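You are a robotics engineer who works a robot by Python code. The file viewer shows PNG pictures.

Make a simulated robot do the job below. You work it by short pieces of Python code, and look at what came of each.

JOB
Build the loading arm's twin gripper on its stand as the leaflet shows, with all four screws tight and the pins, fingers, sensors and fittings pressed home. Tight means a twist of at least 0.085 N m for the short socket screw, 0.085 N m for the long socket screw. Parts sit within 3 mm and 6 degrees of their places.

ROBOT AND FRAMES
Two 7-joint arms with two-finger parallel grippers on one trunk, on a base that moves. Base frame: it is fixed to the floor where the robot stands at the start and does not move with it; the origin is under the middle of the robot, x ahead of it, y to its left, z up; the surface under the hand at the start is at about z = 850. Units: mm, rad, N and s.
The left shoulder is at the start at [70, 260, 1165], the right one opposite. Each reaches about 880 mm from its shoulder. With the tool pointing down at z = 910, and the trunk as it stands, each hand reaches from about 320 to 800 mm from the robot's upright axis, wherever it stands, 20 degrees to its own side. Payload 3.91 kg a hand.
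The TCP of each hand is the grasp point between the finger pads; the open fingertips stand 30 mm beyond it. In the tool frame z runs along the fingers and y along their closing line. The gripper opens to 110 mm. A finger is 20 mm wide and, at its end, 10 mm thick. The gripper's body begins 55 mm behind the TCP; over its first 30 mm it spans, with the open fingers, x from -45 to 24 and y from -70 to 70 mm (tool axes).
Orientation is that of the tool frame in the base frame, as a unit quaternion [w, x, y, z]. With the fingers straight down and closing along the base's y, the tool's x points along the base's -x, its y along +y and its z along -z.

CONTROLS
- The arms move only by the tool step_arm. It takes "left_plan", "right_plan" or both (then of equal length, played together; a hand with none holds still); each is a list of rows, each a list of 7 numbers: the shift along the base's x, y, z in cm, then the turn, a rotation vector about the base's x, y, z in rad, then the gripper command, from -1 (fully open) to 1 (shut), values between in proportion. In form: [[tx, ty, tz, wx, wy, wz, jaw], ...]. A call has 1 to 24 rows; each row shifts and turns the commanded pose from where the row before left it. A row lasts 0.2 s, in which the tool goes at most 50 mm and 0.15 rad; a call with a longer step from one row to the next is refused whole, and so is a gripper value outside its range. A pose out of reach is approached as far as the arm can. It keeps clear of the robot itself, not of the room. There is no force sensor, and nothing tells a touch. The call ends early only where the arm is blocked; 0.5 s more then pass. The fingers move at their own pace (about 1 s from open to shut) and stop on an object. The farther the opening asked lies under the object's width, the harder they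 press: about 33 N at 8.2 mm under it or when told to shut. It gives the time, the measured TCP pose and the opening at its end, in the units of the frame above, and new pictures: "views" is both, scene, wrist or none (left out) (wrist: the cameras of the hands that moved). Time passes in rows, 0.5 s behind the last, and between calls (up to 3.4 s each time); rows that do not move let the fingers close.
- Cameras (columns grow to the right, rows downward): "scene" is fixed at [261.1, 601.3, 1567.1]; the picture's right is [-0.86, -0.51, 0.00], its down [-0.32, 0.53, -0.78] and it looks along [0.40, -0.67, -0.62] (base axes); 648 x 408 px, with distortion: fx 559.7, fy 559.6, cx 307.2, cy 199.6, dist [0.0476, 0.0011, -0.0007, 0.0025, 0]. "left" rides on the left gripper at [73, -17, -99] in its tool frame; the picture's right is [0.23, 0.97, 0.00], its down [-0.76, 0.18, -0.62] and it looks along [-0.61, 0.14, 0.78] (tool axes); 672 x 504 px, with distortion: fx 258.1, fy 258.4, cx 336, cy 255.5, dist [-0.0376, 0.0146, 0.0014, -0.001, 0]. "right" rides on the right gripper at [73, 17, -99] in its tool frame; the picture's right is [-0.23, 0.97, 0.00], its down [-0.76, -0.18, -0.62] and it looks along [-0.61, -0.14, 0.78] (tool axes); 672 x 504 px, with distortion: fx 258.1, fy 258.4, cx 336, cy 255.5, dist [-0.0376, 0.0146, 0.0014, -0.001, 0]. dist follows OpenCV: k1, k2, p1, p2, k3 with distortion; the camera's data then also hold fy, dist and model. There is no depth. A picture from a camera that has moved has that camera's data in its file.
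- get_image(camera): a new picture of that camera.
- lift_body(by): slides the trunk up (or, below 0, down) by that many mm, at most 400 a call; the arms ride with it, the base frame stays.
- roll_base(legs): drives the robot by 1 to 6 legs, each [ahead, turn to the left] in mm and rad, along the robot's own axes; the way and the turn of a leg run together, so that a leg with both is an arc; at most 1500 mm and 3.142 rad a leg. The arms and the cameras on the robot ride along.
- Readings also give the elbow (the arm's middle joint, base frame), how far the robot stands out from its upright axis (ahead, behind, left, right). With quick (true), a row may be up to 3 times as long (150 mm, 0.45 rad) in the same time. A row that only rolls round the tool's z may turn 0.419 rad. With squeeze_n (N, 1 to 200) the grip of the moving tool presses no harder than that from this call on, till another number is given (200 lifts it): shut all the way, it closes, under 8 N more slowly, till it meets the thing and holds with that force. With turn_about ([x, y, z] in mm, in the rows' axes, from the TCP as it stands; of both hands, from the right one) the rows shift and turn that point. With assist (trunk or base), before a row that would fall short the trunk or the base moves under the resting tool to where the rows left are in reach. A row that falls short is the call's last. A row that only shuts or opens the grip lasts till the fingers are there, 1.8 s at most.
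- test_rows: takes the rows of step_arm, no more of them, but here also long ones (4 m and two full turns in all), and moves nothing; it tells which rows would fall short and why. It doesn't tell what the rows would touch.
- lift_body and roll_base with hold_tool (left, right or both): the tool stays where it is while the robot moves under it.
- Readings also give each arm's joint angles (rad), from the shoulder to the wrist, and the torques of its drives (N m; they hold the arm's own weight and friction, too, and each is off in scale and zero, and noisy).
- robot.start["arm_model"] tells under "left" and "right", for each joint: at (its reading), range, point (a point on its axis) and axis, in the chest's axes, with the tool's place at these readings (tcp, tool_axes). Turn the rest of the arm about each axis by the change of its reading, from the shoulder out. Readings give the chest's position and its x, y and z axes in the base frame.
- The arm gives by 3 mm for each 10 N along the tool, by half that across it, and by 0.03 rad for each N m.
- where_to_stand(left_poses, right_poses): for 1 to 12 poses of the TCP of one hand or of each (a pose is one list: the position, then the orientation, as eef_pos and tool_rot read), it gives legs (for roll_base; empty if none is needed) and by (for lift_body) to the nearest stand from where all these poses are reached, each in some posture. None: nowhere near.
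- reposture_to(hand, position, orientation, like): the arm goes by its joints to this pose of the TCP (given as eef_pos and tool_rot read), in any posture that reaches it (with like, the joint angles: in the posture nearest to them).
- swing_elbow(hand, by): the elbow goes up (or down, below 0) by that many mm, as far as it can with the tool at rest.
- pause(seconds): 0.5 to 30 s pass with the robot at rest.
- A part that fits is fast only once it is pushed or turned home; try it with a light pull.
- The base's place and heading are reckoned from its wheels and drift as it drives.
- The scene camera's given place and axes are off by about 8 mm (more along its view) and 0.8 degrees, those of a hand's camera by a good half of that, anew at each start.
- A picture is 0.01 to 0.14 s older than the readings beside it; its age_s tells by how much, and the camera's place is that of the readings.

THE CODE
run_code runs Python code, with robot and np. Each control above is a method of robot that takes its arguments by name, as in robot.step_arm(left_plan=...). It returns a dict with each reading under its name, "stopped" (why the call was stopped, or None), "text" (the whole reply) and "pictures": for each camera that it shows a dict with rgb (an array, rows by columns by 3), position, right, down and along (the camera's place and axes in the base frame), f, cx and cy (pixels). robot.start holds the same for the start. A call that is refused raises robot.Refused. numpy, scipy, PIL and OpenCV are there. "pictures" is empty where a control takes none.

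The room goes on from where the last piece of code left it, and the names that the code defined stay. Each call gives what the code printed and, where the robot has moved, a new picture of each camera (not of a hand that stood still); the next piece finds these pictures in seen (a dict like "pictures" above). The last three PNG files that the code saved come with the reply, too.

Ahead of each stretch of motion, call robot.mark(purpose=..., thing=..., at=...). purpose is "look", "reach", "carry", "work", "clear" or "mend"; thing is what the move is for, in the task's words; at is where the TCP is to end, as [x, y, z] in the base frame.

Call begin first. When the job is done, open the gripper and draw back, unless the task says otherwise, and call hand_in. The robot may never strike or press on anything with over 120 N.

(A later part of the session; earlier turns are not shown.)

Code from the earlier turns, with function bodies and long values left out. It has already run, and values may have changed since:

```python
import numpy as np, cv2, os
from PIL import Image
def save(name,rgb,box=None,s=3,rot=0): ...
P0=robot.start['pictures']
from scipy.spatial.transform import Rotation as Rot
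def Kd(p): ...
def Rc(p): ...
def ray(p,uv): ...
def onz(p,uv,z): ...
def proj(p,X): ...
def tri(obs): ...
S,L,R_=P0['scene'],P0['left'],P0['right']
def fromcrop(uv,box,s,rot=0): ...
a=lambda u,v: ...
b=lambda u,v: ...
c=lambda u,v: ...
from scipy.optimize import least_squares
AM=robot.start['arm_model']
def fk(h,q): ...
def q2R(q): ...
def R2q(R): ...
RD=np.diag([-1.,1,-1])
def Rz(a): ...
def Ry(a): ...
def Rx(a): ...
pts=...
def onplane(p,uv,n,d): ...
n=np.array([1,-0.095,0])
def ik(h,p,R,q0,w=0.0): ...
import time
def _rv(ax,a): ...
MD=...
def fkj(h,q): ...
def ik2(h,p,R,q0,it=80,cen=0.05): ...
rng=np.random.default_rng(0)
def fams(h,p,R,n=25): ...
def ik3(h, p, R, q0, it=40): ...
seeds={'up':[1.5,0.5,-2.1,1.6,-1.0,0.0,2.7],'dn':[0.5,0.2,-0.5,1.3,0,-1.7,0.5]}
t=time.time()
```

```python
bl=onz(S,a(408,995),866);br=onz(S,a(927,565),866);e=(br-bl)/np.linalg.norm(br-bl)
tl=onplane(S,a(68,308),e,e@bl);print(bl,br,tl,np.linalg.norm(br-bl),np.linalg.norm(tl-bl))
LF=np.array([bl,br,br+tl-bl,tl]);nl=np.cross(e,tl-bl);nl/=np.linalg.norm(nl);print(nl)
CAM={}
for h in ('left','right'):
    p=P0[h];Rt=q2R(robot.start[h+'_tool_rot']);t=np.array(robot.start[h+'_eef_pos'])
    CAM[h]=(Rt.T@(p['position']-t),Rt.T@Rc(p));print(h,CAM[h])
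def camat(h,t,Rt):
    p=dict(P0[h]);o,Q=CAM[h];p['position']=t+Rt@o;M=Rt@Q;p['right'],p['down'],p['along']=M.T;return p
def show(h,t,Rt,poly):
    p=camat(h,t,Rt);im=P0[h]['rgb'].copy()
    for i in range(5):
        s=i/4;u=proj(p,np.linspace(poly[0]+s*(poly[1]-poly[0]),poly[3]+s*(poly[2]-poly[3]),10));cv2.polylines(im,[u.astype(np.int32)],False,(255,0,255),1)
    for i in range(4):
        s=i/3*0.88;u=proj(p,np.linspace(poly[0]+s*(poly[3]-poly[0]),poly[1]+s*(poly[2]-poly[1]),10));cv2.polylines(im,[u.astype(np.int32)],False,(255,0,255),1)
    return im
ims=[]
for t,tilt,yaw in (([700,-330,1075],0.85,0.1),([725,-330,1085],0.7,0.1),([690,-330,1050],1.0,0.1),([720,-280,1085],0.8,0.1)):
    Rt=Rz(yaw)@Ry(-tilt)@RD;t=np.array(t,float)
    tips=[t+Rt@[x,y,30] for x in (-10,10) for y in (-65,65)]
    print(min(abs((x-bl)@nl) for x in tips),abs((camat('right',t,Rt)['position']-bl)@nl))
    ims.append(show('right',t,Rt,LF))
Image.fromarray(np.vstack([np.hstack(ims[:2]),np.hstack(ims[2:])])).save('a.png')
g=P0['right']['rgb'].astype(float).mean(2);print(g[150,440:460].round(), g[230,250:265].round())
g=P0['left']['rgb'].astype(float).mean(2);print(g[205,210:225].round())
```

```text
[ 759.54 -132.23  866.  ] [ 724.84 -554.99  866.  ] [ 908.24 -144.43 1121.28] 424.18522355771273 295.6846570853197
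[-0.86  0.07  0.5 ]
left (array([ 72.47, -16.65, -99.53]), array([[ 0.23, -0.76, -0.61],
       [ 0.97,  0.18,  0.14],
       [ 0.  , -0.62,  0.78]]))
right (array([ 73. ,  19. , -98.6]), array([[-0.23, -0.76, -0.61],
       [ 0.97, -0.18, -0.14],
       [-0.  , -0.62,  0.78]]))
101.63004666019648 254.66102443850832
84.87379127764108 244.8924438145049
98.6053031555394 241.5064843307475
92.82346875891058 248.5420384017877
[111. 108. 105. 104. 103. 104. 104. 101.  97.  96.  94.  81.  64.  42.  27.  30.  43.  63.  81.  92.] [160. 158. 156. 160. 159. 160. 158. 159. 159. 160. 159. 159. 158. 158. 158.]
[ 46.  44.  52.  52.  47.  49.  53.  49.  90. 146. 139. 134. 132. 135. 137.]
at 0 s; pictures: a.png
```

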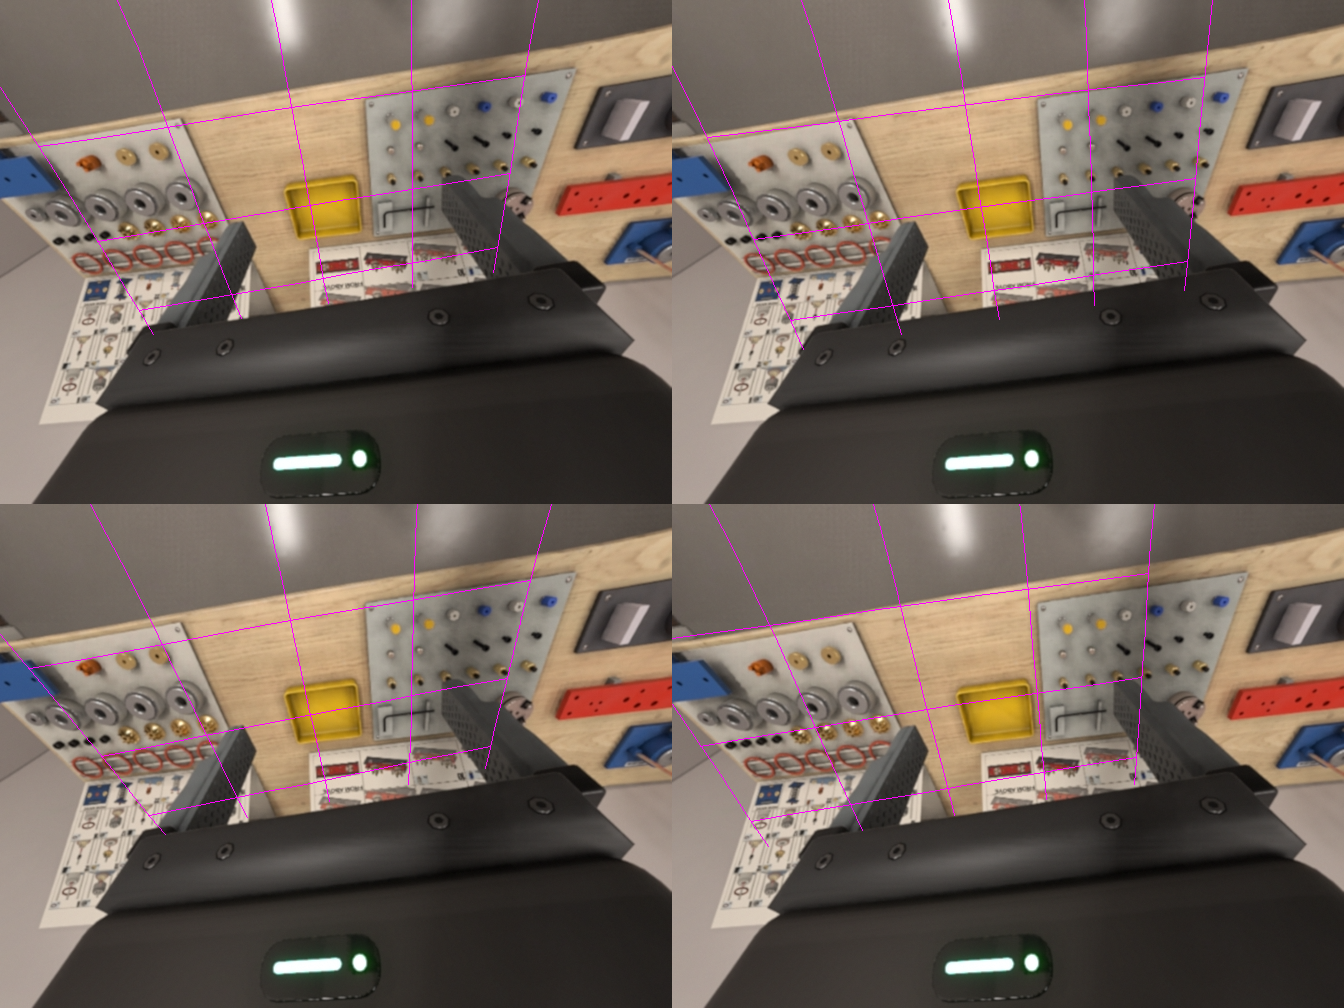

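```python
CMD={h:[np.array(robot.start[h+'_eef_pos'],float),RD.copy(),-1.0] for h in ('left','right')}
CMD['right'][0]=np.array([474.6,-417.6,1204.6]);CMD['left'][0]=np.array([593.9,94.5,1197.3])
LOG=[];PICS=[];LAST={'r':robot.start}
for k in ('left','right','scene'): PICS.append(dict(P0[k],cam=k,tag='start',read=robot.start,epoch=0))
EPOCH=[0]
def jaw(w): return float(np.clip(1-2*w/110.,-1,1))
def logR(R): return Rot.from_matrix(R).as_rotvec()
def plan(h,wps,v=40.,w=0.12,nmin=1,ease=True):
    """wps: list of (pos,R or None,jaw or None[,speed]) -> rows, end state"""
    p,R,j=CMD[h];nodes=[(p,R,j)];T=[0.]
    for wp in wps:
        p2=p if wp[0] is None else np.array(wp[0],float);R2=R if wp[1] is None else wp[1];j2=j if wp[2] is None else wp[2]
        vv=wp[3] if len(wp)>3 else v
        T.append(T[-1]+max(np.linalg.norm(p2-p)/vv,np.linalg.norm(logR(R2@R.T))/w,1e-6));nodes.append((p2,R2,j2));p,R,j=p2,R2,j2
    tot=T[-1];n=max(nmin,int(np.ceil(tot+(1 if ease and tot>2.5 else 0)-1e-6)))
    wt=np.ones(n)
    if ease and tot>2.5: wt[0]=wt[-1]=0.5
    ts=np.cumsum(wt)/wt.sum()*tot
    rows=[];p,R,j=nodes[0]
    for t in ts:
        i=min(max(np.searchsorted(T,t-1e-9),1),len(T)-1);s=np.clip((t-T[i-1])/(T[i]-T[i-1]),0,1)
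        A,B=nodes[i-1],nodes[i]
        p2=A[0]+s*(B[0]-A[0]);R2=Rot.from_rotvec(s*logR(B[1]@A[1].T)).as_matrix()@A[1]
        rows.append([float(x) for x in np.r_[(p2-p)/10,logR(R2@R.T),B[2]]]);p,R=p2,R2
    return rows
def apply(h,rows):
    p,R,j=CMD[h]
    for r in rows: p=p+10*np.array(r[:3]);R=Rot.from_rotvec(r[3:6]).as_matrix()@R;j=r[6]
    CMD[h]=[p,R,j]
def note(r,tag,hs=('left','right'),quiet=False):
    LAST['r']=r;LOG.append((tag,{k:v for k,v in r.items() if k!='pictures'},{h:[CMD[h][0].copy(),CMD[h][1].copy(),CMD[h][2]] for h in CMD}))
    for k,p in r['pictures'].items(): PICS.append(dict(p,cam=k,tag=tag,read=LOG[-1][1],cmd=LOG[-1][2],epoch=EPOCH[0]))
    if r['stopped']: print('STOPPED',r['stopped'],r['text'])
    if quiet: return
    for h in hs:
        d=np.array(r[h+'_eef_pos'])-CMD[h][0];dr=logR(q2R(r[h+'_tool_rot'])@CMD[h][1].T)
        s='%s %s cmd %s d %s dr(mrad) %s w %.1f q %s'%(tag,h,CMD[h][0].round(1),d.round(1),(dr*1000).round(0),r[h+'_width'],np.array(r[h+'_joint angles']))
        if h in r['pictures']:
            p=r['pictures'][h];s+=' camd %s'%(p['position']-CMD[h][1]@CAMN[h][0]-CMD[h][0]).round(2)
        print(s)
CAMN={'left':(np.array([73.,-17,-99]),CAM['left'][1]),'right':(np.array([73.,17,-99]),CAM['right'][1])}
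def run(tag,left=None,right=None,views='wrist',quiet=False,**kw):
    pl={k:v for k,v in (('left',left),('right',right)) if v}
    n=max(len(v) for v in pl.values())
    for k in pl: pl[k]=pl[k]+[[0.]*6+[pl[k][-1][6]]]*(n-len(pl[k]))
    for i in range(0,n,24):
        last=i+24>=n
        r=robot.step_arm(views=views if last else 'none',**{k+'_plan':v[i:i+24] for k,v in pl.items()},**kw)
        for k in pl: apply(k,pl[k][i:i+24])
        if last or r['stopped']: note(r,tag,tuple(pl),quiet)
        if r['stopped']: break
    return r
def lastpic(cam): return [p for p in PICS if p['cam']==cam][-1]
def rect(p,o,ex,ey,W,H,s):
    u,v=np.meshgrid((np.arange(int(W*s))+.5)/s,(np.arange(int(H*s))+.5)/s)
    X=o+u[...,None]*ex+v[...,None]*ey
    c=(X-p['position'])@Rc(p);x=c[...,0]/c[...,2];y=c[...,1]/c[...,2];k1,k2,p1,p2,_=p['dist'];r2=x*x+y*y;f=1+k1*r2+k2*r2*r2
    xd=x*f+2*p1*x*y+p2*(r2+2*x*x);yd=y*f+p1*(r2+2*y*y)+2*p2*x*y
    mx=np.where(c[...,2]>0,p['f']*xd+p['cx'],-9);my=p['fy']*yd+p['cy']
    return cv2.remap(p['rgb'],mx.astype(np.float32),my.astype(np.float32),cv2.INTER_CUBIC)
Rt=Rz(0.1)@Ry(-0.9)@RD;t=np.array([742,-320,1078.])
rows=plan('right',[(t,Rt,None)])
print(len(rows),robot.test_rows(right_plan=rows)['text'])
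tips=[t+Rt@[x,y,30] for x in (-10,10) for y in (-65,65)];print([round((x-bl)@nl) for x in tips])
robot.mark(purpose='look',thing='leaflet',at=t.tolist())
r=run('leaf1',right=rows)
p=lastpic('right');ey=(bl-tl)/np.linalg.norm(bl-tl)
Image.fromarray(rect(p,tl-10*e-10*ey,e,ey,445,320,3.5)).save('a.png')
```

```text
9 every row is in reach
[68, 88, 71, 91]
leaf1 right cmd [ 742. -320. 1078.] d [ 1.3 -0.2 -2.7] dr(mrad) [ 1. -1.  0.] w 109.9 q [-1.    2.51  0.8   1.55 -0.54 -0.2   2.4 ] camd [ 1.61  0.36 -2.66]
at 2 s; pictures: scene, right, a.png
```

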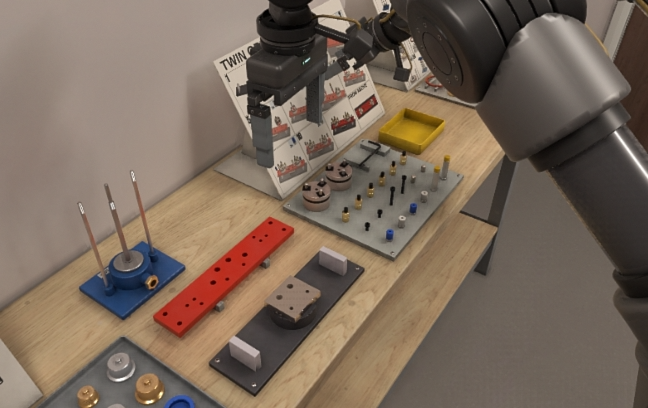

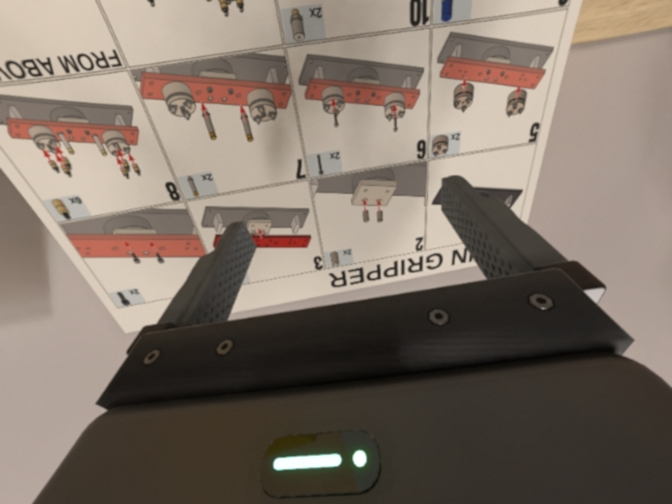

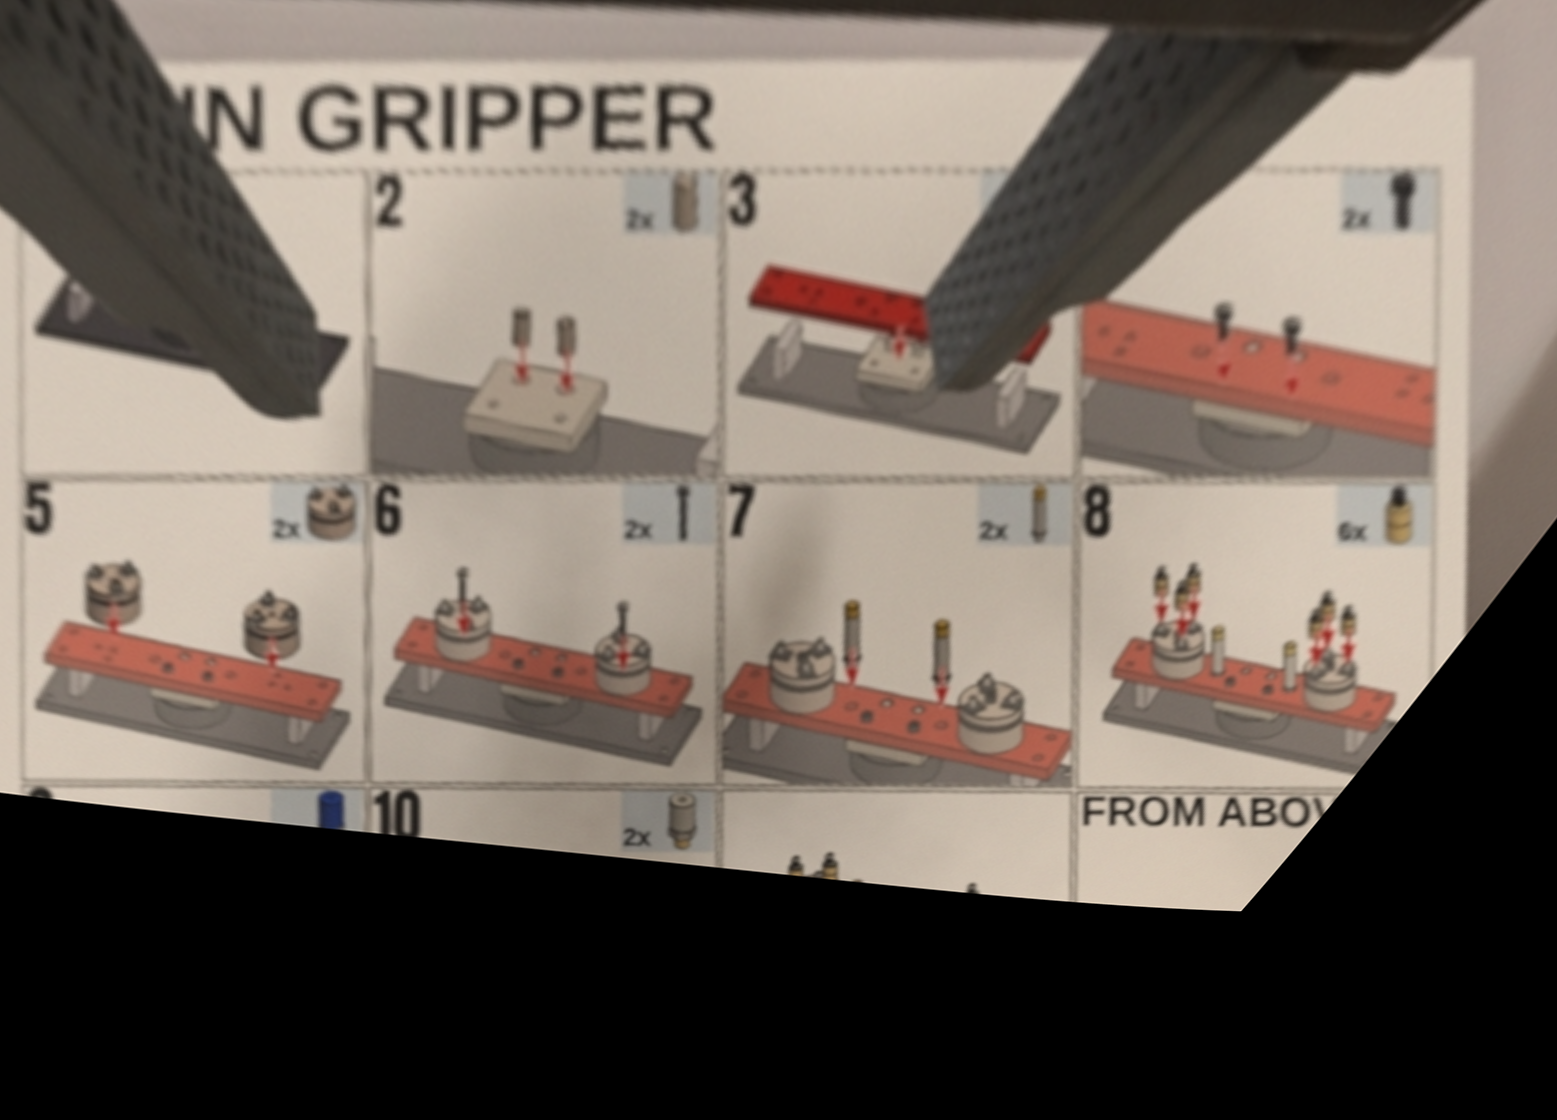

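```python
ims=[]
for t,tilt,yaw in (([715,-345,1005],0.65,0.15),([705,-345,985],0.8,0.15),([720,-345,1000],0.55,0.1),([700,-330,1000],0.7,0.1)):
    Rt=Rz(yaw)@Ry(-tilt)@RD;t=np.array(t,float)
    tips=[t+Rt@[x,y,30] for x in (-10,10) for y in (-65,65)]
    print(min(abs((x-bl)@nl) for x in tips),abs((camat('right',t,Rt)['position']-bl)@nl),camat('right',t,Rt)['position'],min(x[2] for x in tips))
    ims.append(show('right',t,Rt,LF))
Image.fromarray(np.vstack([np.hstack(ims[:2]),np.hstack(ims[2:])])).save('a.png')
# repeatability of readings at rest
for i in range(3):
    g=robot.get_image('right');p=g['pictures']['right']
    print({k:v for k,v in g.items() if k not in('pictures','text')} if i==0 else '',p['position'],p['along'],p['age_s'],np.abs(p['rgb'].astype(float)-lastpic('right')['rgb']).mean())
print(lastpic('right')['position'],r['text'])
```

```text
49.59605689687819 213.48888380592973 [ 595.7  -343.81 1039.32] 975.0656219861679
48.18659440452747 206.12282739870145 [ 581.94 -344.38 1001.33] 956.9252378105898
45.636568985185384 209.34384632550507 [ 604.9  -337.45 1045.9 ] 969.1973920489082
63.49451590470281 223.51316844156656 [ 579.35 -323.01 1028.39] 970.6125575090884
Traceback (most recent call last):
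  File "code9", line 11, in <module>
    g=robot.get_image('right');p=g['pictures']['right']
TypeError: Robot.__getattr__.<locals>.call() takes 0 positional arguments but 1 was given
at 2 s; pictures: a.png
```

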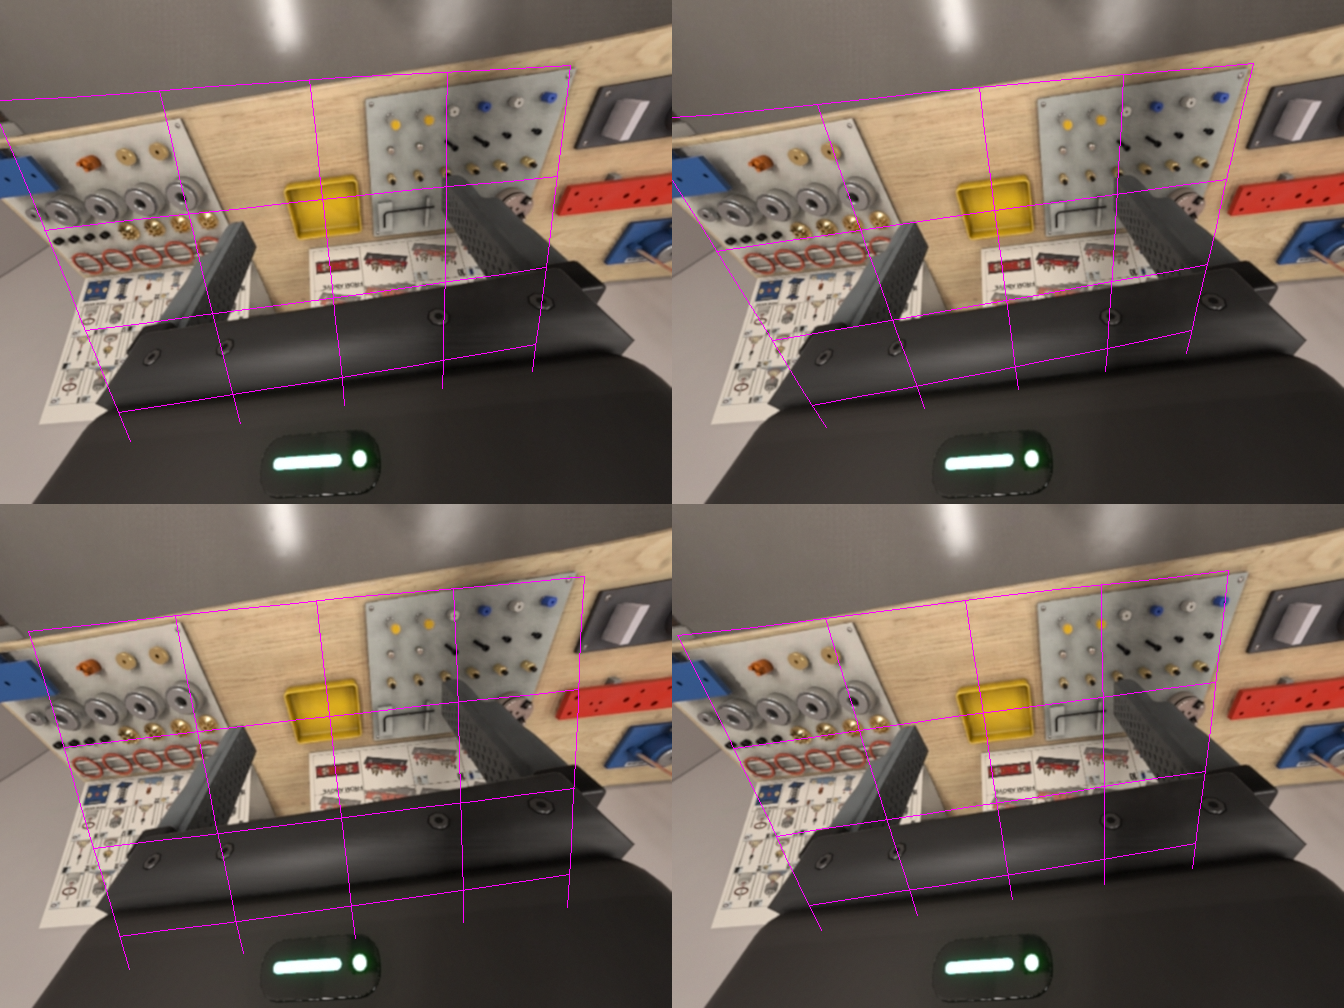

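```python
for i in range(3):
    g=robot.get_image(camera='right');p=g['pictures']['right']
    print({k:v for k,v in g.items() if k not in('pictures',)} if i==0 else '',p['position'],p['along'],p['age_s'],np.abs(p['rgb'].astype(float)-lastpic('right')['rgb']).mean())
print(lastpic('right')['position'],r['text'])
PICS.append(dict(p,cam='right',tag='leaf1b',read=LOG[-1][1],cmd=LOG[-1][2],epoch=0))
Rt=Rz(0.12)@Ry(-0.7)@RD;t=np.array([712,-345,1003.])
rows=plan('right',[(t,Rt,None)])
print(len(rows),robot.test_rows(right_plan=rows)['text'])
robot.mark(purpose='look',thing='leaflet',at=t.tolist())
r=run('leaf2',right=rows)
p=lastpic('right')
Image.fromarray(rect(p,tl-10*e+190*ey,e,ey,225,120,7)).save('a.png')
Image.fromarray(rect(p,tl+205*e+190*ey,e,ey,225,120,7)).save('b.png')
```

```text
{'stopped': None, 'text': 'taken', 'taken': ''} [ 619.6 -315.  1079.7] [ 1.   -0.04 -0.01] 0.046 3.680042792579995
 [ 619.6 -315.  1079.7] [ 1.   -0.04 -0.01] 0.046 0.8386204018644495
 [ 619.6 -315.  1079.7] [ 1.   -0.04 -0.01] 0.046 5.671615173847317
[ 619.6 -315.  1079.7] clock: 2.4
left_eef_pos: [594.1, 94.2, 1197.1]
left_tool_rot: [0.0, 0.001, 1.0, 0.001]
left_width: 110.4
left_joint angles: [2.327, -0.157, -2.386, 0.895, -1.459, 1.134, 2.349]
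left_joint torques: [24.31, 4.19, 1.89, -5.56, -0.19, 0.12, -0.02]
left_elbow: [355.6, 177.9, 1402.2]
right_eef_pos: [743.3, -320.2, 1075.3]
right_tool_rot: [0.435, -0.045, 0.899, 0.022]
right_width: 109.9
right_joint angles: [-1.005, 2.513, 0.803, 1.55, -0.536, -0.201, 2.4]
right_joint torques: [23.11, 6.65, 7.22, -3.92, 1.2, -0.63, -0.21]
right_elbow: [351.0, -464.2, 1319.9]
right joints allow a turn about the tool's z of: [0.698, -5.411]
trunk travel left (down, up): [-675.0, 265.0]
robot x, y, heading: [-1.3, -1.4, -0.005]
stands out: [779.0, 284.0, 325.0, 549.0]
chest position: [-1.0, -0.9, 1165.7]
chest axes: [[1.0, -0.0001, 0.0], [0.0001, 1.0, 0.0003], [0.0, -0.0003, 1.0]]
3 every row is in reach
leaf2 right cmd [ 712. -345. 1003.] d [ 0.8 -0.3 -1.7] dr(mrad) [-1. -4.  1.] w 109.9 q [-1.06  2.48  0.75  1.55 -0.57 -0.09  2.37] camd [ 0.59  0.34 -1.19]
at 4 s; pictures: scene, right, a.png, b.png
```

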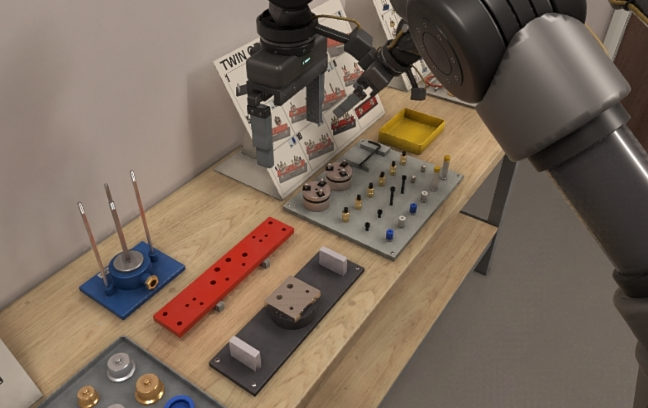

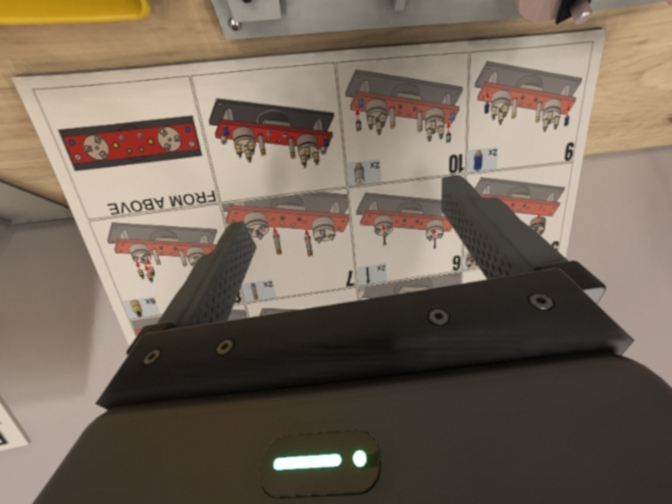

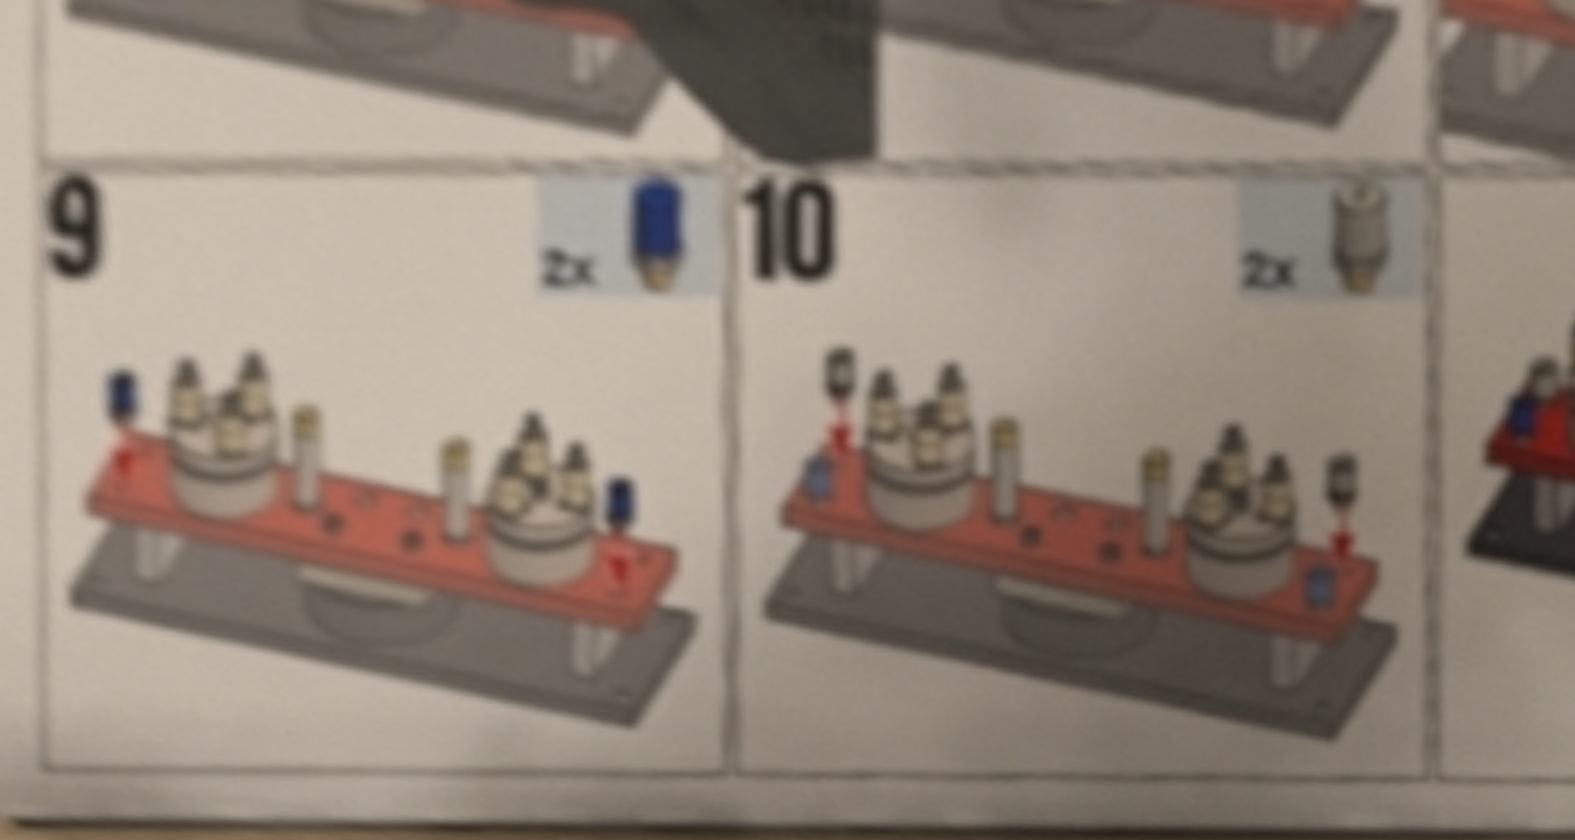

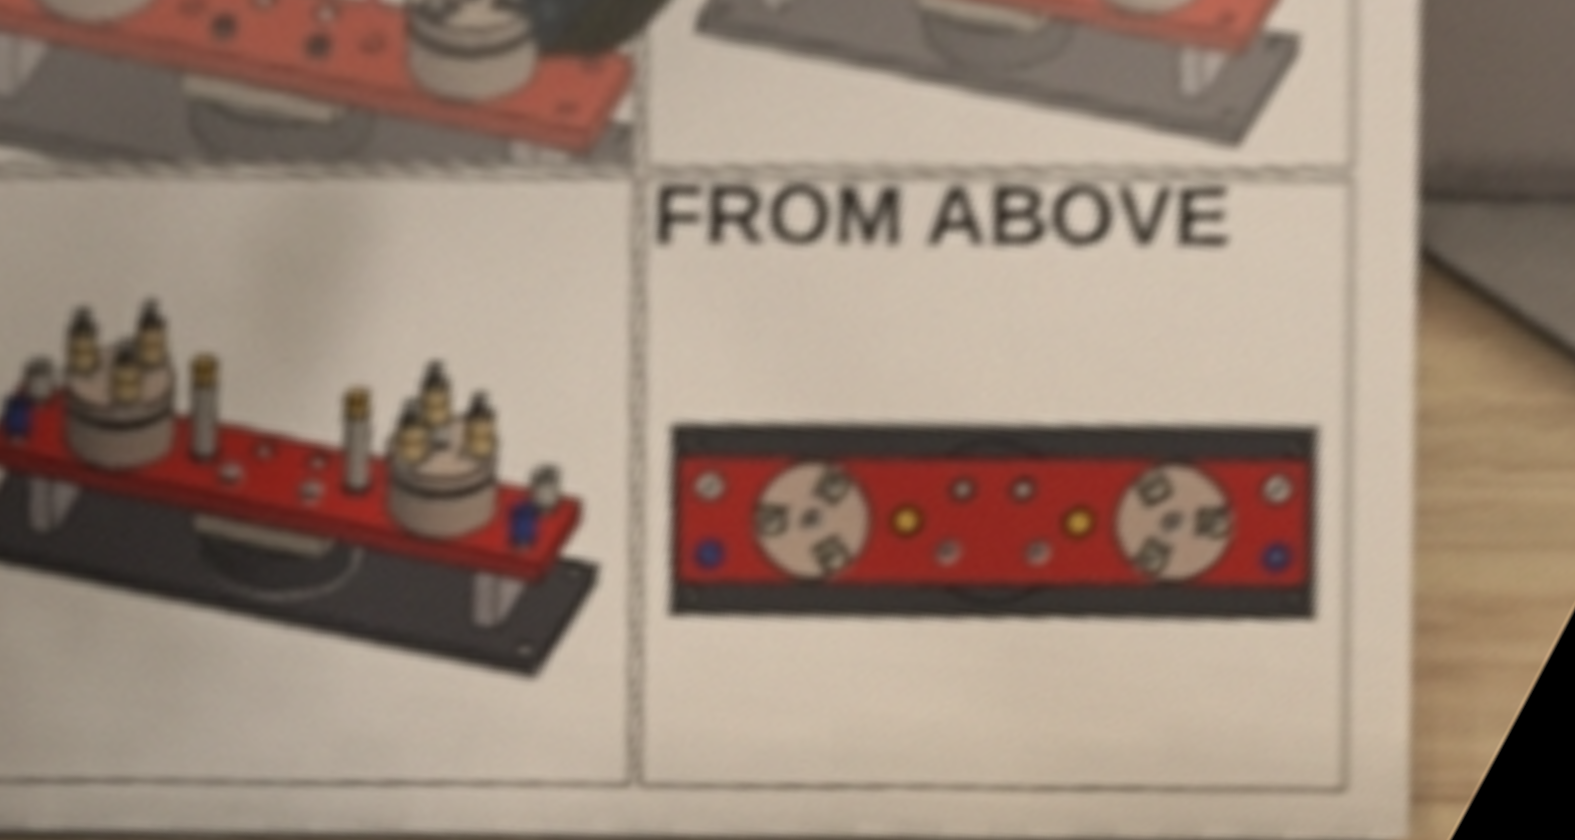

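```python
fl=[onz(L,c(*u),913) for u in ((309,570),(366,591),(271,631),(360,666))];print(np.array(fl))
bh={'farL':(213,287),'nearL':(190,330),'dLo':(250,323),'cL':(275,331),'dLn':(264,354),'sL':(345,352),'pL':(395,343),'pR':(442,357),'kL':(368,384),'kR':(440,406),'sR':(480,393),'cR':(558,417),'dRf':(563,392),'dRo':(587,426),'farR':(649,416),'nearR':(643,472)}
B0={k:onz(L,c(*u),890) for k,u in bh.items()}
bc=(B0['cL']+B0['cR'])/2;ub=(B0['farL']+B0['nearL']-B0['farR']-B0['nearR']);ub/=np.linalg.norm(ub);vb=np.cross(ub,[0,0,1])
print(bc,np.arctan2(-ub[0],ub[1]))
for k,v in B0.items(): print(k,np.array([(v-bc)@vb,(v-bc)@ub]))
print([np.array([(v-bc)@vb,(v-bc)@ub]) for v in [onz(L,c(*u),890) for u in ((205,266),(163,343),(677,405),(667,503))]])
sc=np.mean(fl,0);print(sc)
tg={'right':[(492,-340,925,1.2),(537,-345,915,1.2),(680,-142,925,1.2),(715,98,905,1.47),(576,246,955,1.2),(606,243,955,1.2),(586,214,990,1.2),(586,196,1030,1.2),(640,-330,915,1.47)],'left':[(570,26,1040,-1.5),(570,26,1080,-1.5),(586,196,1040,-1.5),(560,90,1010,-1.5)]}
for d,th,dz in ((100,0.22,100),(100,0.25,100),(120,0.25,100),(120,0.25,40),(120,0.25,160)):
    bx,by=d*np.sin(th)/th,d*(1-np.cos(th))/th;o=[]
    for h in tg:
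        for x,y,z,yw in tg[h]:
            q,e_,mg,el=ik3(h,Rz(-th)@np.array([x-bx,y-by,z-1165-dz]),Rz(yw-th)@RD,seeds['up'] if h=='left' else [-1.0,2.4,0.8,1.6,-0.8,0,1.5])
            q2,e2,mg2,el=ik3(h,Rz(-th)@np.array([x-bx,y-by,z-1165-dz]),Rz(yw-th)@RD,seeds['up'])
            o.append('%.2f|%.2f'%(mg if e_<1 else -1,mg2 if e2<1 else -1))
    print(d,th,dz,o)
```

```text
[[596.73 123.96 913.  ]
 [594.1   96.44 913.  ]
 [568.7  133.44 913.  ]
 [564.61  92.16 913.  ]]
[714.84  98.49 890.  ] -0.09303896386674576
farL [ 15.71 131.5 ]
nearL [-15.54 131.56]
dLo [ 0.11 99.84]
cL [-0.06 83.72]
dLn [-15.85  83.98]
sL [ 0.25 40.09]
pL [14.93 14.41]
pR [ 14.94 -13.9 ]
kL [-14.31  21.2 ]
kR [-14.09 -20.64]
sR [  0.32 -39.82]
cR [  0.06 -83.72]
dRf [ 15.45 -83.81]
dRo [ -0.1  -99.65]
farR [  16.21 -131.26]
nearR [ -16.04 -131.59]
[array([ 28.01, 142.91]), array([-28.31, 142.71]), array([  27.52, -145.42]), array([ -28.37, -145.17])]
[581.03 111.5  913.  ]
100 0.22 100 ['0.16|0.15', '0.18|0.25', '-1.00|0.37', '-1.00|0.29', '-1.00|-1.00', '-1.00|-1.00', '-1.00|0.08', '-1.00|0.14', '0.07|0.31', '0.13|0.13', '0.14|0.14', '0.42|0.42', '0.29|0.29']
100 0.25 100 ['0.14|0.13', '0.22|0.23', '-1.00|0.37', '-1.00|0.35', '-1.00|0.02', '-1.00|0.00', '-1.00|0.12', '-1.00|0.18', '0.09|0.29', '0.09|0.09', '0.10|0.10', '0.42|0.42', '0.25|0.25']
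120 0.25 100 ['0.09|0.07', '0.24|0.22', '-1.00|0.37', '-1.00|0.37', '-1.00|0.03', '-1.00|0.03', '-1.00|0.13', '-1.00|0.19', '0.12|0.28', '0.10|0.10', '0.11|0.11', '0.43|0.43', '0.26|0.26']
120 0.25 40 ['0.00|-1.00', '0.16|0.08', '-1.00|0.34', '-1.00|0.37', '-1.00|0.04', '-1.00|0.04', '-1.00|0.14', '-1.00|0.19', '0.30|0.20', '0.12|0.12', '0.13|0.13', '0.44|0.44', '0.27|0.27']
120 0.25 160 ['0.02|0.21', '-1.00|0.37', '-1.00|0.40', '-1.00|0.36', '-1.00|0.02', '-1.00|0.01', '-1.00|0.12', '-1.00|0.18', '-1.00|0.38', '0.09|0.09', '0.10|0.10', '0.42|0.42', '0.25|0.25']
at 4 s; pictures: none, as the robot has not moved
```

```python
th=0.22;d=100;dz=140
bx,by=d*np.sin(th)/th,d*(1-np.cos(th))/th
q0=np.array(r['right_joint angles'])
for tw,yw in (((560,-300,1090),0.7),((570,-290,1090),1.0),((590,-290,1100),0.5)):
    pb=Rz(-th)@(np.array(tw)-[bx,by,1165+dz]);Rb=Rz(yw-th)@RD
    q1,e_,mg,el=ik3('right',pb,Rb,seeds['up'],80);print(pb+[0,0,1165+dz],q1,e_,mg,el)
    for s in np.linspace(0,1,9):
        x,B,P,J=fkj('right',q0+s*(q1-q0));print('  ',(x+[0,0,1165+dz]).round(),B[:,2],(P[3]+[0,0,1165+dz]).round())
```

```text
[ 381.84 -404.02 1090.  ] [ 2.22  1.09 -2.25  2.29 -1.32  0.16  2.21] 1.2710574864626038e-13 0.14785273474889649 [ 237.82 -584.23  104.  ]
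   [ 712. -345. 1143.] [ 0.64  0.08 -0.76] [ 354. -474. 1437.]
   [ 637. -532. 1220.] [ 0.64 -0.19 -0.75] [ 253. -532. 1497.]
   [ 521. -648. 1224.] [ 0.55 -0.29 -0.78] [ 148. -579. 1495.]
   [ 430. -672. 1159.] [ 0.47 -0.2  -0.86] [  76. -614. 1442.]
   [ 395. -614. 1080.] [ 0.41  0.02 -0.91] [  56. -634. 1368.]
   [ 398. -515. 1033.] [ 0.32  0.24 -0.92] [  87. -639. 1310.]
   [ 403. -424. 1028.] [ 0.18  0.35 -0.92] [ 150. -631. 1294.]
   [ 397. -383. 1048.] [ 0.05  0.26 -0.96] [ 210. -612. 1330.]
   [ 382. -404. 1090.] [-0. -0. -1.] [ 238. -584. 1409.]
[ 393.78 -396.45 1090.  ] [ 2.2   1.05 -2.24  2.26 -1.3   0.16  1.92] 4.2251908630869667e-13 0.16851550552868444 [ 250.36 -575.97  108.32]
   [ 712. -345. 1143.] [ 0.64  0.08 -0.76] [ 354. -474. 1437.]
   [ 638. -533. 1219.] [ 0.64 -0.19 -0.75] [ 252. -533. 1496.]
   [ 522. -650. 1220.] [ 0.55 -0.28 -0.78] [ 149. -581. 1491.]
   [ 432. -672. 1154.] [ 0.47 -0.19 -0.86] [  78. -616. 1437.]
   [ 401. -612. 1074.] [ 0.41  0.04 -0.91] [  60. -635. 1362.]
   [ 406. -509. 1028.] [ 0.32  0.26 -0.91] [  95. -639. 1304.]
   [ 413. -417. 1024.] [ 0.18  0.36 -0.91] [ 160. -628. 1291.]
   [ 407. -374. 1047.] [ 0.05  0.27 -0.96] [ 223. -607. 1331.]
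   [ 394. -396. 1090.] [-0. -0. -1.] [ 250. -576. 1413.]
[ 413.3  -400.81 1100.  ] [ 2.22  1.02 -2.25  2.18 -1.3   0.2   2.37] 2.4116620165382783e-13 0.16895432232976115 [ 255.9  -569.87  116.28]
   [ 712. -345. 1143.] [ 0.64  0.08 -0.76] [ 354. -474. 1437.]
   [ 638. -537. 1221.] [ 0.64 -0.19 -0.75] [ 251. -534. 1495.]
   [ 522. -656. 1222.] [ 0.55 -0.28 -0.78] [ 147. -583. 1489.]
   [ 434. -679. 1153.] [ 0.48 -0.18 -0.86] [  78. -617. 1433.]
   [ 406. -618. 1072.] [ 0.42  0.05 -0.91] [  63. -636. 1358.]
   [ 416. -515. 1027.] [ 0.33  0.28 -0.9 ] [ 101. -638. 1301.]
   [ 427. -421. 1026.] [ 0.18  0.37 -0.91] [ 168. -626. 1290.]
   [ 424. -378. 1051.] [ 0.05  0.27 -0.96] [ 231. -603. 1334.]
   [ 413. -401. 1100.] [-0.  0. -1.] [ 256. -570. 1421.]
at 4 s; pictures: none, as the robot has not moved
```

```python
def snap(cam,tag):
    p=robot.get_image(camera=cam)['pictures'][cam];PICS.append(dict(p,cam=cam,tag=tag,read=LOG[-1][1],cmd=LOG[-1][2],epoch=EPOCH[0]));return PICS[-1]
robot.mark(purpose='reach',thing='pins',at=[590,-290,1100])
r=robot.lift_body(by=140)
for h in CMD: CMD[h][0]=CMD[h][0]+[0,0,140]
note(r,'lift');snap('right','lift');snap('left','lift');snap('scene','lift')
pb=np.array([413.,-401,1100]);Rb=Rz(0.5-th)@RD
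r=robot.reposture_to(hand='right',position=pb.tolist(),orientation=R2q(Rb),like=[2.1,1.0,-2.2,2.18,-1.25,0.15,2.37])
CMD['right']=[pb,Rb,-1.];note(r,'repost');print(r['text'])
snap('right','repost');snap('scene','repost');snap('left','repost')
p=[q for q in PICS if q['cam']=='right' and q['tag']=='lift'][0]
Image.fromarray(rect(p,tl-10*e-10*ey,e,ey,445,320,3.5)).save('a.png')
```

```text
lift left cmd [ 593.9   94.5 1337.3] d [ 0.7 -1.4 -0.7] dr(mrad) [ 2.  2. -2.] w 110.4 q [ 2.33 -0.16 -2.39  0.9  -1.46  1.13  2.35]
lift right cmd [ 712. -345. 1143.] d [ 1.6  0.1 -3.3] dr(mrad) [-2. -4. -2.] w 109.9 q [-1.07  2.48  0.76  1.55 -0.58 -0.1   2.36]
repost left cmd [ 593.9   94.5 1337.3] d [ 0.8 -0.5 -0.3] dr(mrad) [ 2.  2. -2.] w 110.4 q [ 2.32 -0.15 -2.37  0.9  -1.46  1.12  2.35]
repost right cmd [ 413. -401. 1100.] d [-0.6  0.3  0.3] dr(mrad) [ 4.  1. -3.] w 109.9 q [ 2.18  1.04 -2.2   2.18 -1.33  0.2   2.37]
clock: 12.5
left_eef_pos: [594.7, 94.0, 1337.0]
left_tool_rot: [-0.001, 0.001, 1.0, 0.001]
left_width: 110.4
left_joint angles: [2.323, -0.152, -2.374, 0.899, -1.464, 1.121, 2.351]
left_joint torques: [24.93, 4.24, 1.86, -5.74, -0.17, 0.15, -0.07]
left_elbow: [356.7, 178.8, 1544.0]
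right_eef_pos: [412.4, -400.7, 1100.3]
right_tool_rot: [0.0, -0.138, 0.99, 0.002]
right_width: 109.9
right_joint angles: [2.18, 1.037, -2.197, 2.182, -1.328, 0.195, 2.367]
right_joint torques: [16.12, -3.78, 6.76, -0.95, -0.04, 0.19, -0.2]
right_elbow: [258.8, -571.9, 1413.3]
trunk travel left (down, up): [-815.0, 125.0]
robot x, y, heading: [-1.3, -1.4, -0.005]
stands out: [649.0, 284.0, 325.0, 651.0]
chest position: [0.7, -0.9, 1306.1]
chest axes: [[1.0, 0.0, -0.0003], [0.0, 1.0, -0.0002], [0.0003, 0.0002, 1.0]]
at 12 s; pictures: scene, right, left, a.png
```

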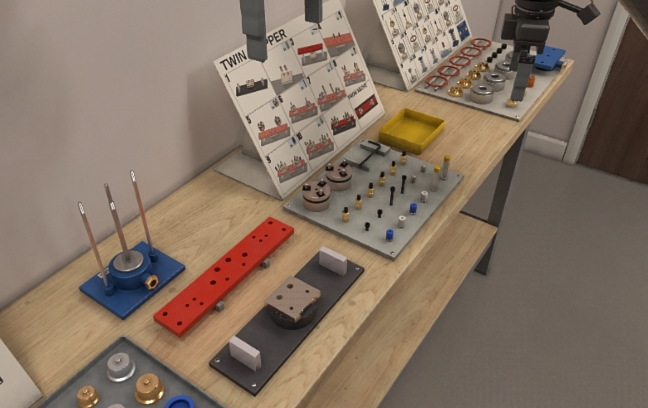

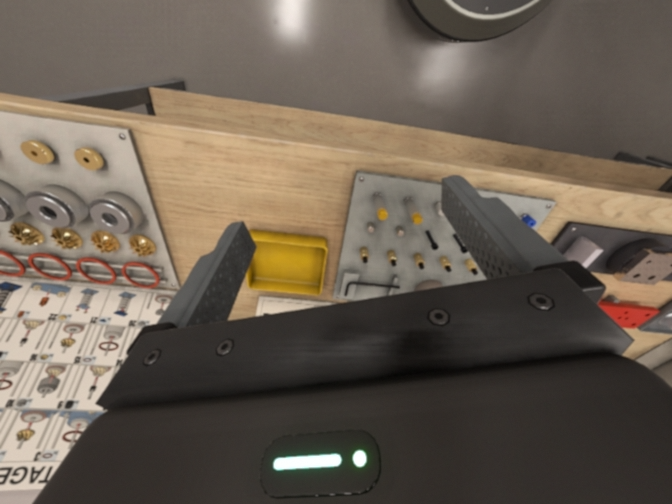

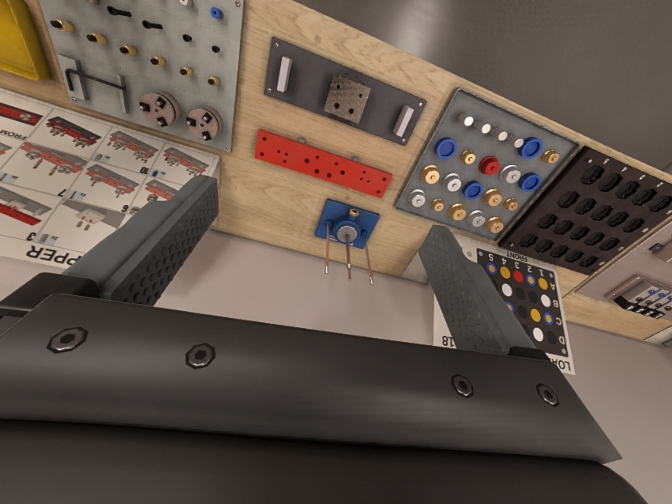

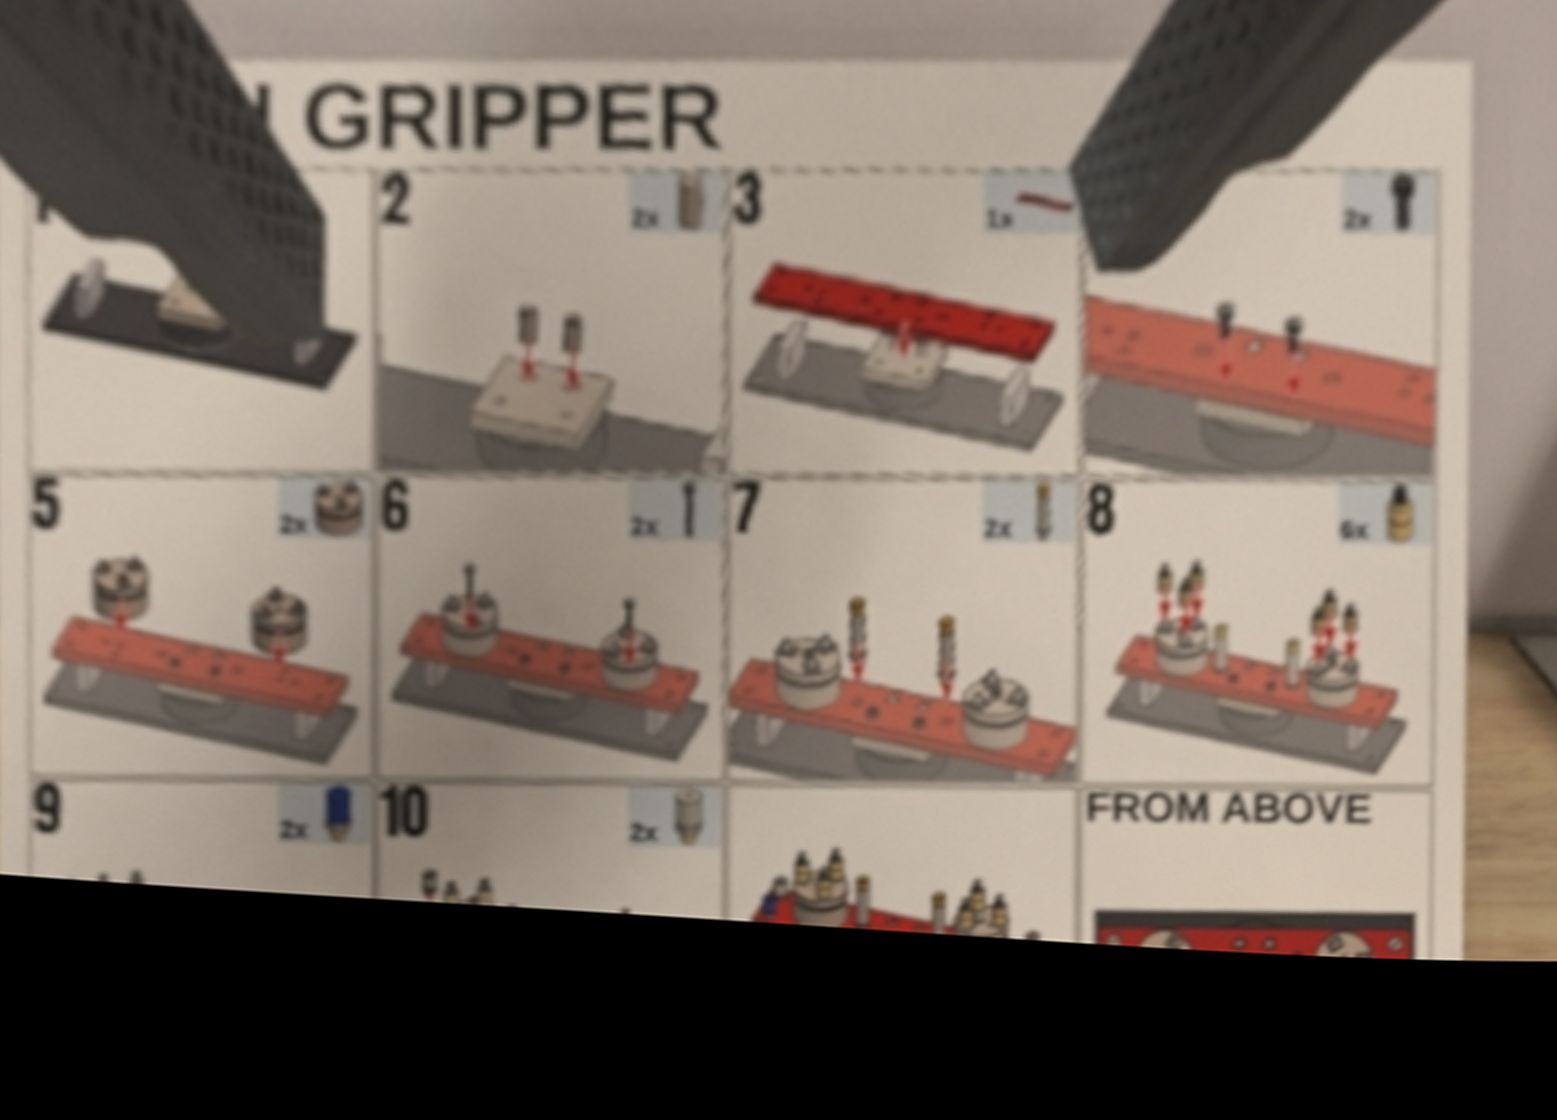

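```python
def roll(legs,tag):
    b0=np.array(LAST['r']['robot x, y, heading'])
    r=robot.roll_base(legs=legs);b1=np.array(r['robot x, y, heading']);EPOCH[0]+=1
    for h in CMD:
        CMD[h][0]=np.array(r[h+'_eef_pos'],float)
        R=q2R(r[h+'_tool_rot']);Rn=CMD[h][1];dy=logR(R@Rn.T)[2];CMD[h][1]=Rz(dy)@Rn
    note(r,tag);print(r['text']);return r
r=roll([[100,0.22]],'roll1')
snap('right','roll1');snap('left','roll1')
for h in CMD: print(h,lastpic(h)['position']-CMD[h][1]@CAMN[h][0]-CMD[h][0],CMD[h][1])
save('a.png',lastpic('right')['rgb'],(150,60,600,300),3.5,2)
```

```text
roll1 left cmd [ 657.4  229.4 1338.4] d [0. 0. 0.] dr(mrad) [-2. -0.  0.] w 110.4 q [ 2.32 -0.15 -2.37  0.9  -1.47  1.12  2.35]
roll1 right cmd [ 589.6 -293.5 1099.8] d [0. 0. 0.] dr(mrad) [5. 3. 0.] w 109.9 q [ 2.18  1.04 -2.2   2.18 -1.33  0.2   2.37]
clock: 14.3
left_eef_pos: [657.4, 229.4, 1338.4]
left_tool_rot: [0.0, -0.109, 0.994, -0.001]
left_width: 110.4
left_joint angles: [2.323, -0.15, -2.368, 0.901, -1.468, 1.117, 2.351]
left_joint torques: [24.3, 4.45, 2.04, -5.11, -0.28, -0.08, 0.0]
left_elbow: [407.2, 265.1, 1543.0]
right_eef_pos: [589.6, -293.5, 1099.8]
right_tool_rot: [-0.001, -0.244, 0.97, 0.003]
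right_width: 109.9
right_joint angles: [2.178, 1.037, -2.196, 2.18, -1.328, 0.195, 2.365]
right_joint torques: [15.24, -4.48, 7.01, -1.4, 0.17, 0.09, -0.11]
right_elbow: [473.4, -490.8, 1414.2]
trunk travel left (down, up): [-817.0, 123.0]
robot x, y, heading: [97.7, 15.7, 0.217]
stands out: [647.0, 284.0, 324.0, 652.0]
chest position: [98.4, 11.0, 1306.3]
chest axes: [[0.9764, 0.216, 0.0005], [-0.216, 0.9764, 0.0007], [-0.0003, -0.0008, 1.0]]
left [ 0.98  1.62 -1.1 ] [[-0.98 -0.22  0.  ]
 [-0.22  0.98  0.  ]
 [ 0.    0.   -1.  ]]
right [-0.64  0.96 -1.5 ] [[-0.88 -0.47  0.  ]
 [-0.47  0.88  0.  ]
 [ 0.    0.   -1.  ]]
at 14 s; pictures: scene, right, left, a.png
```

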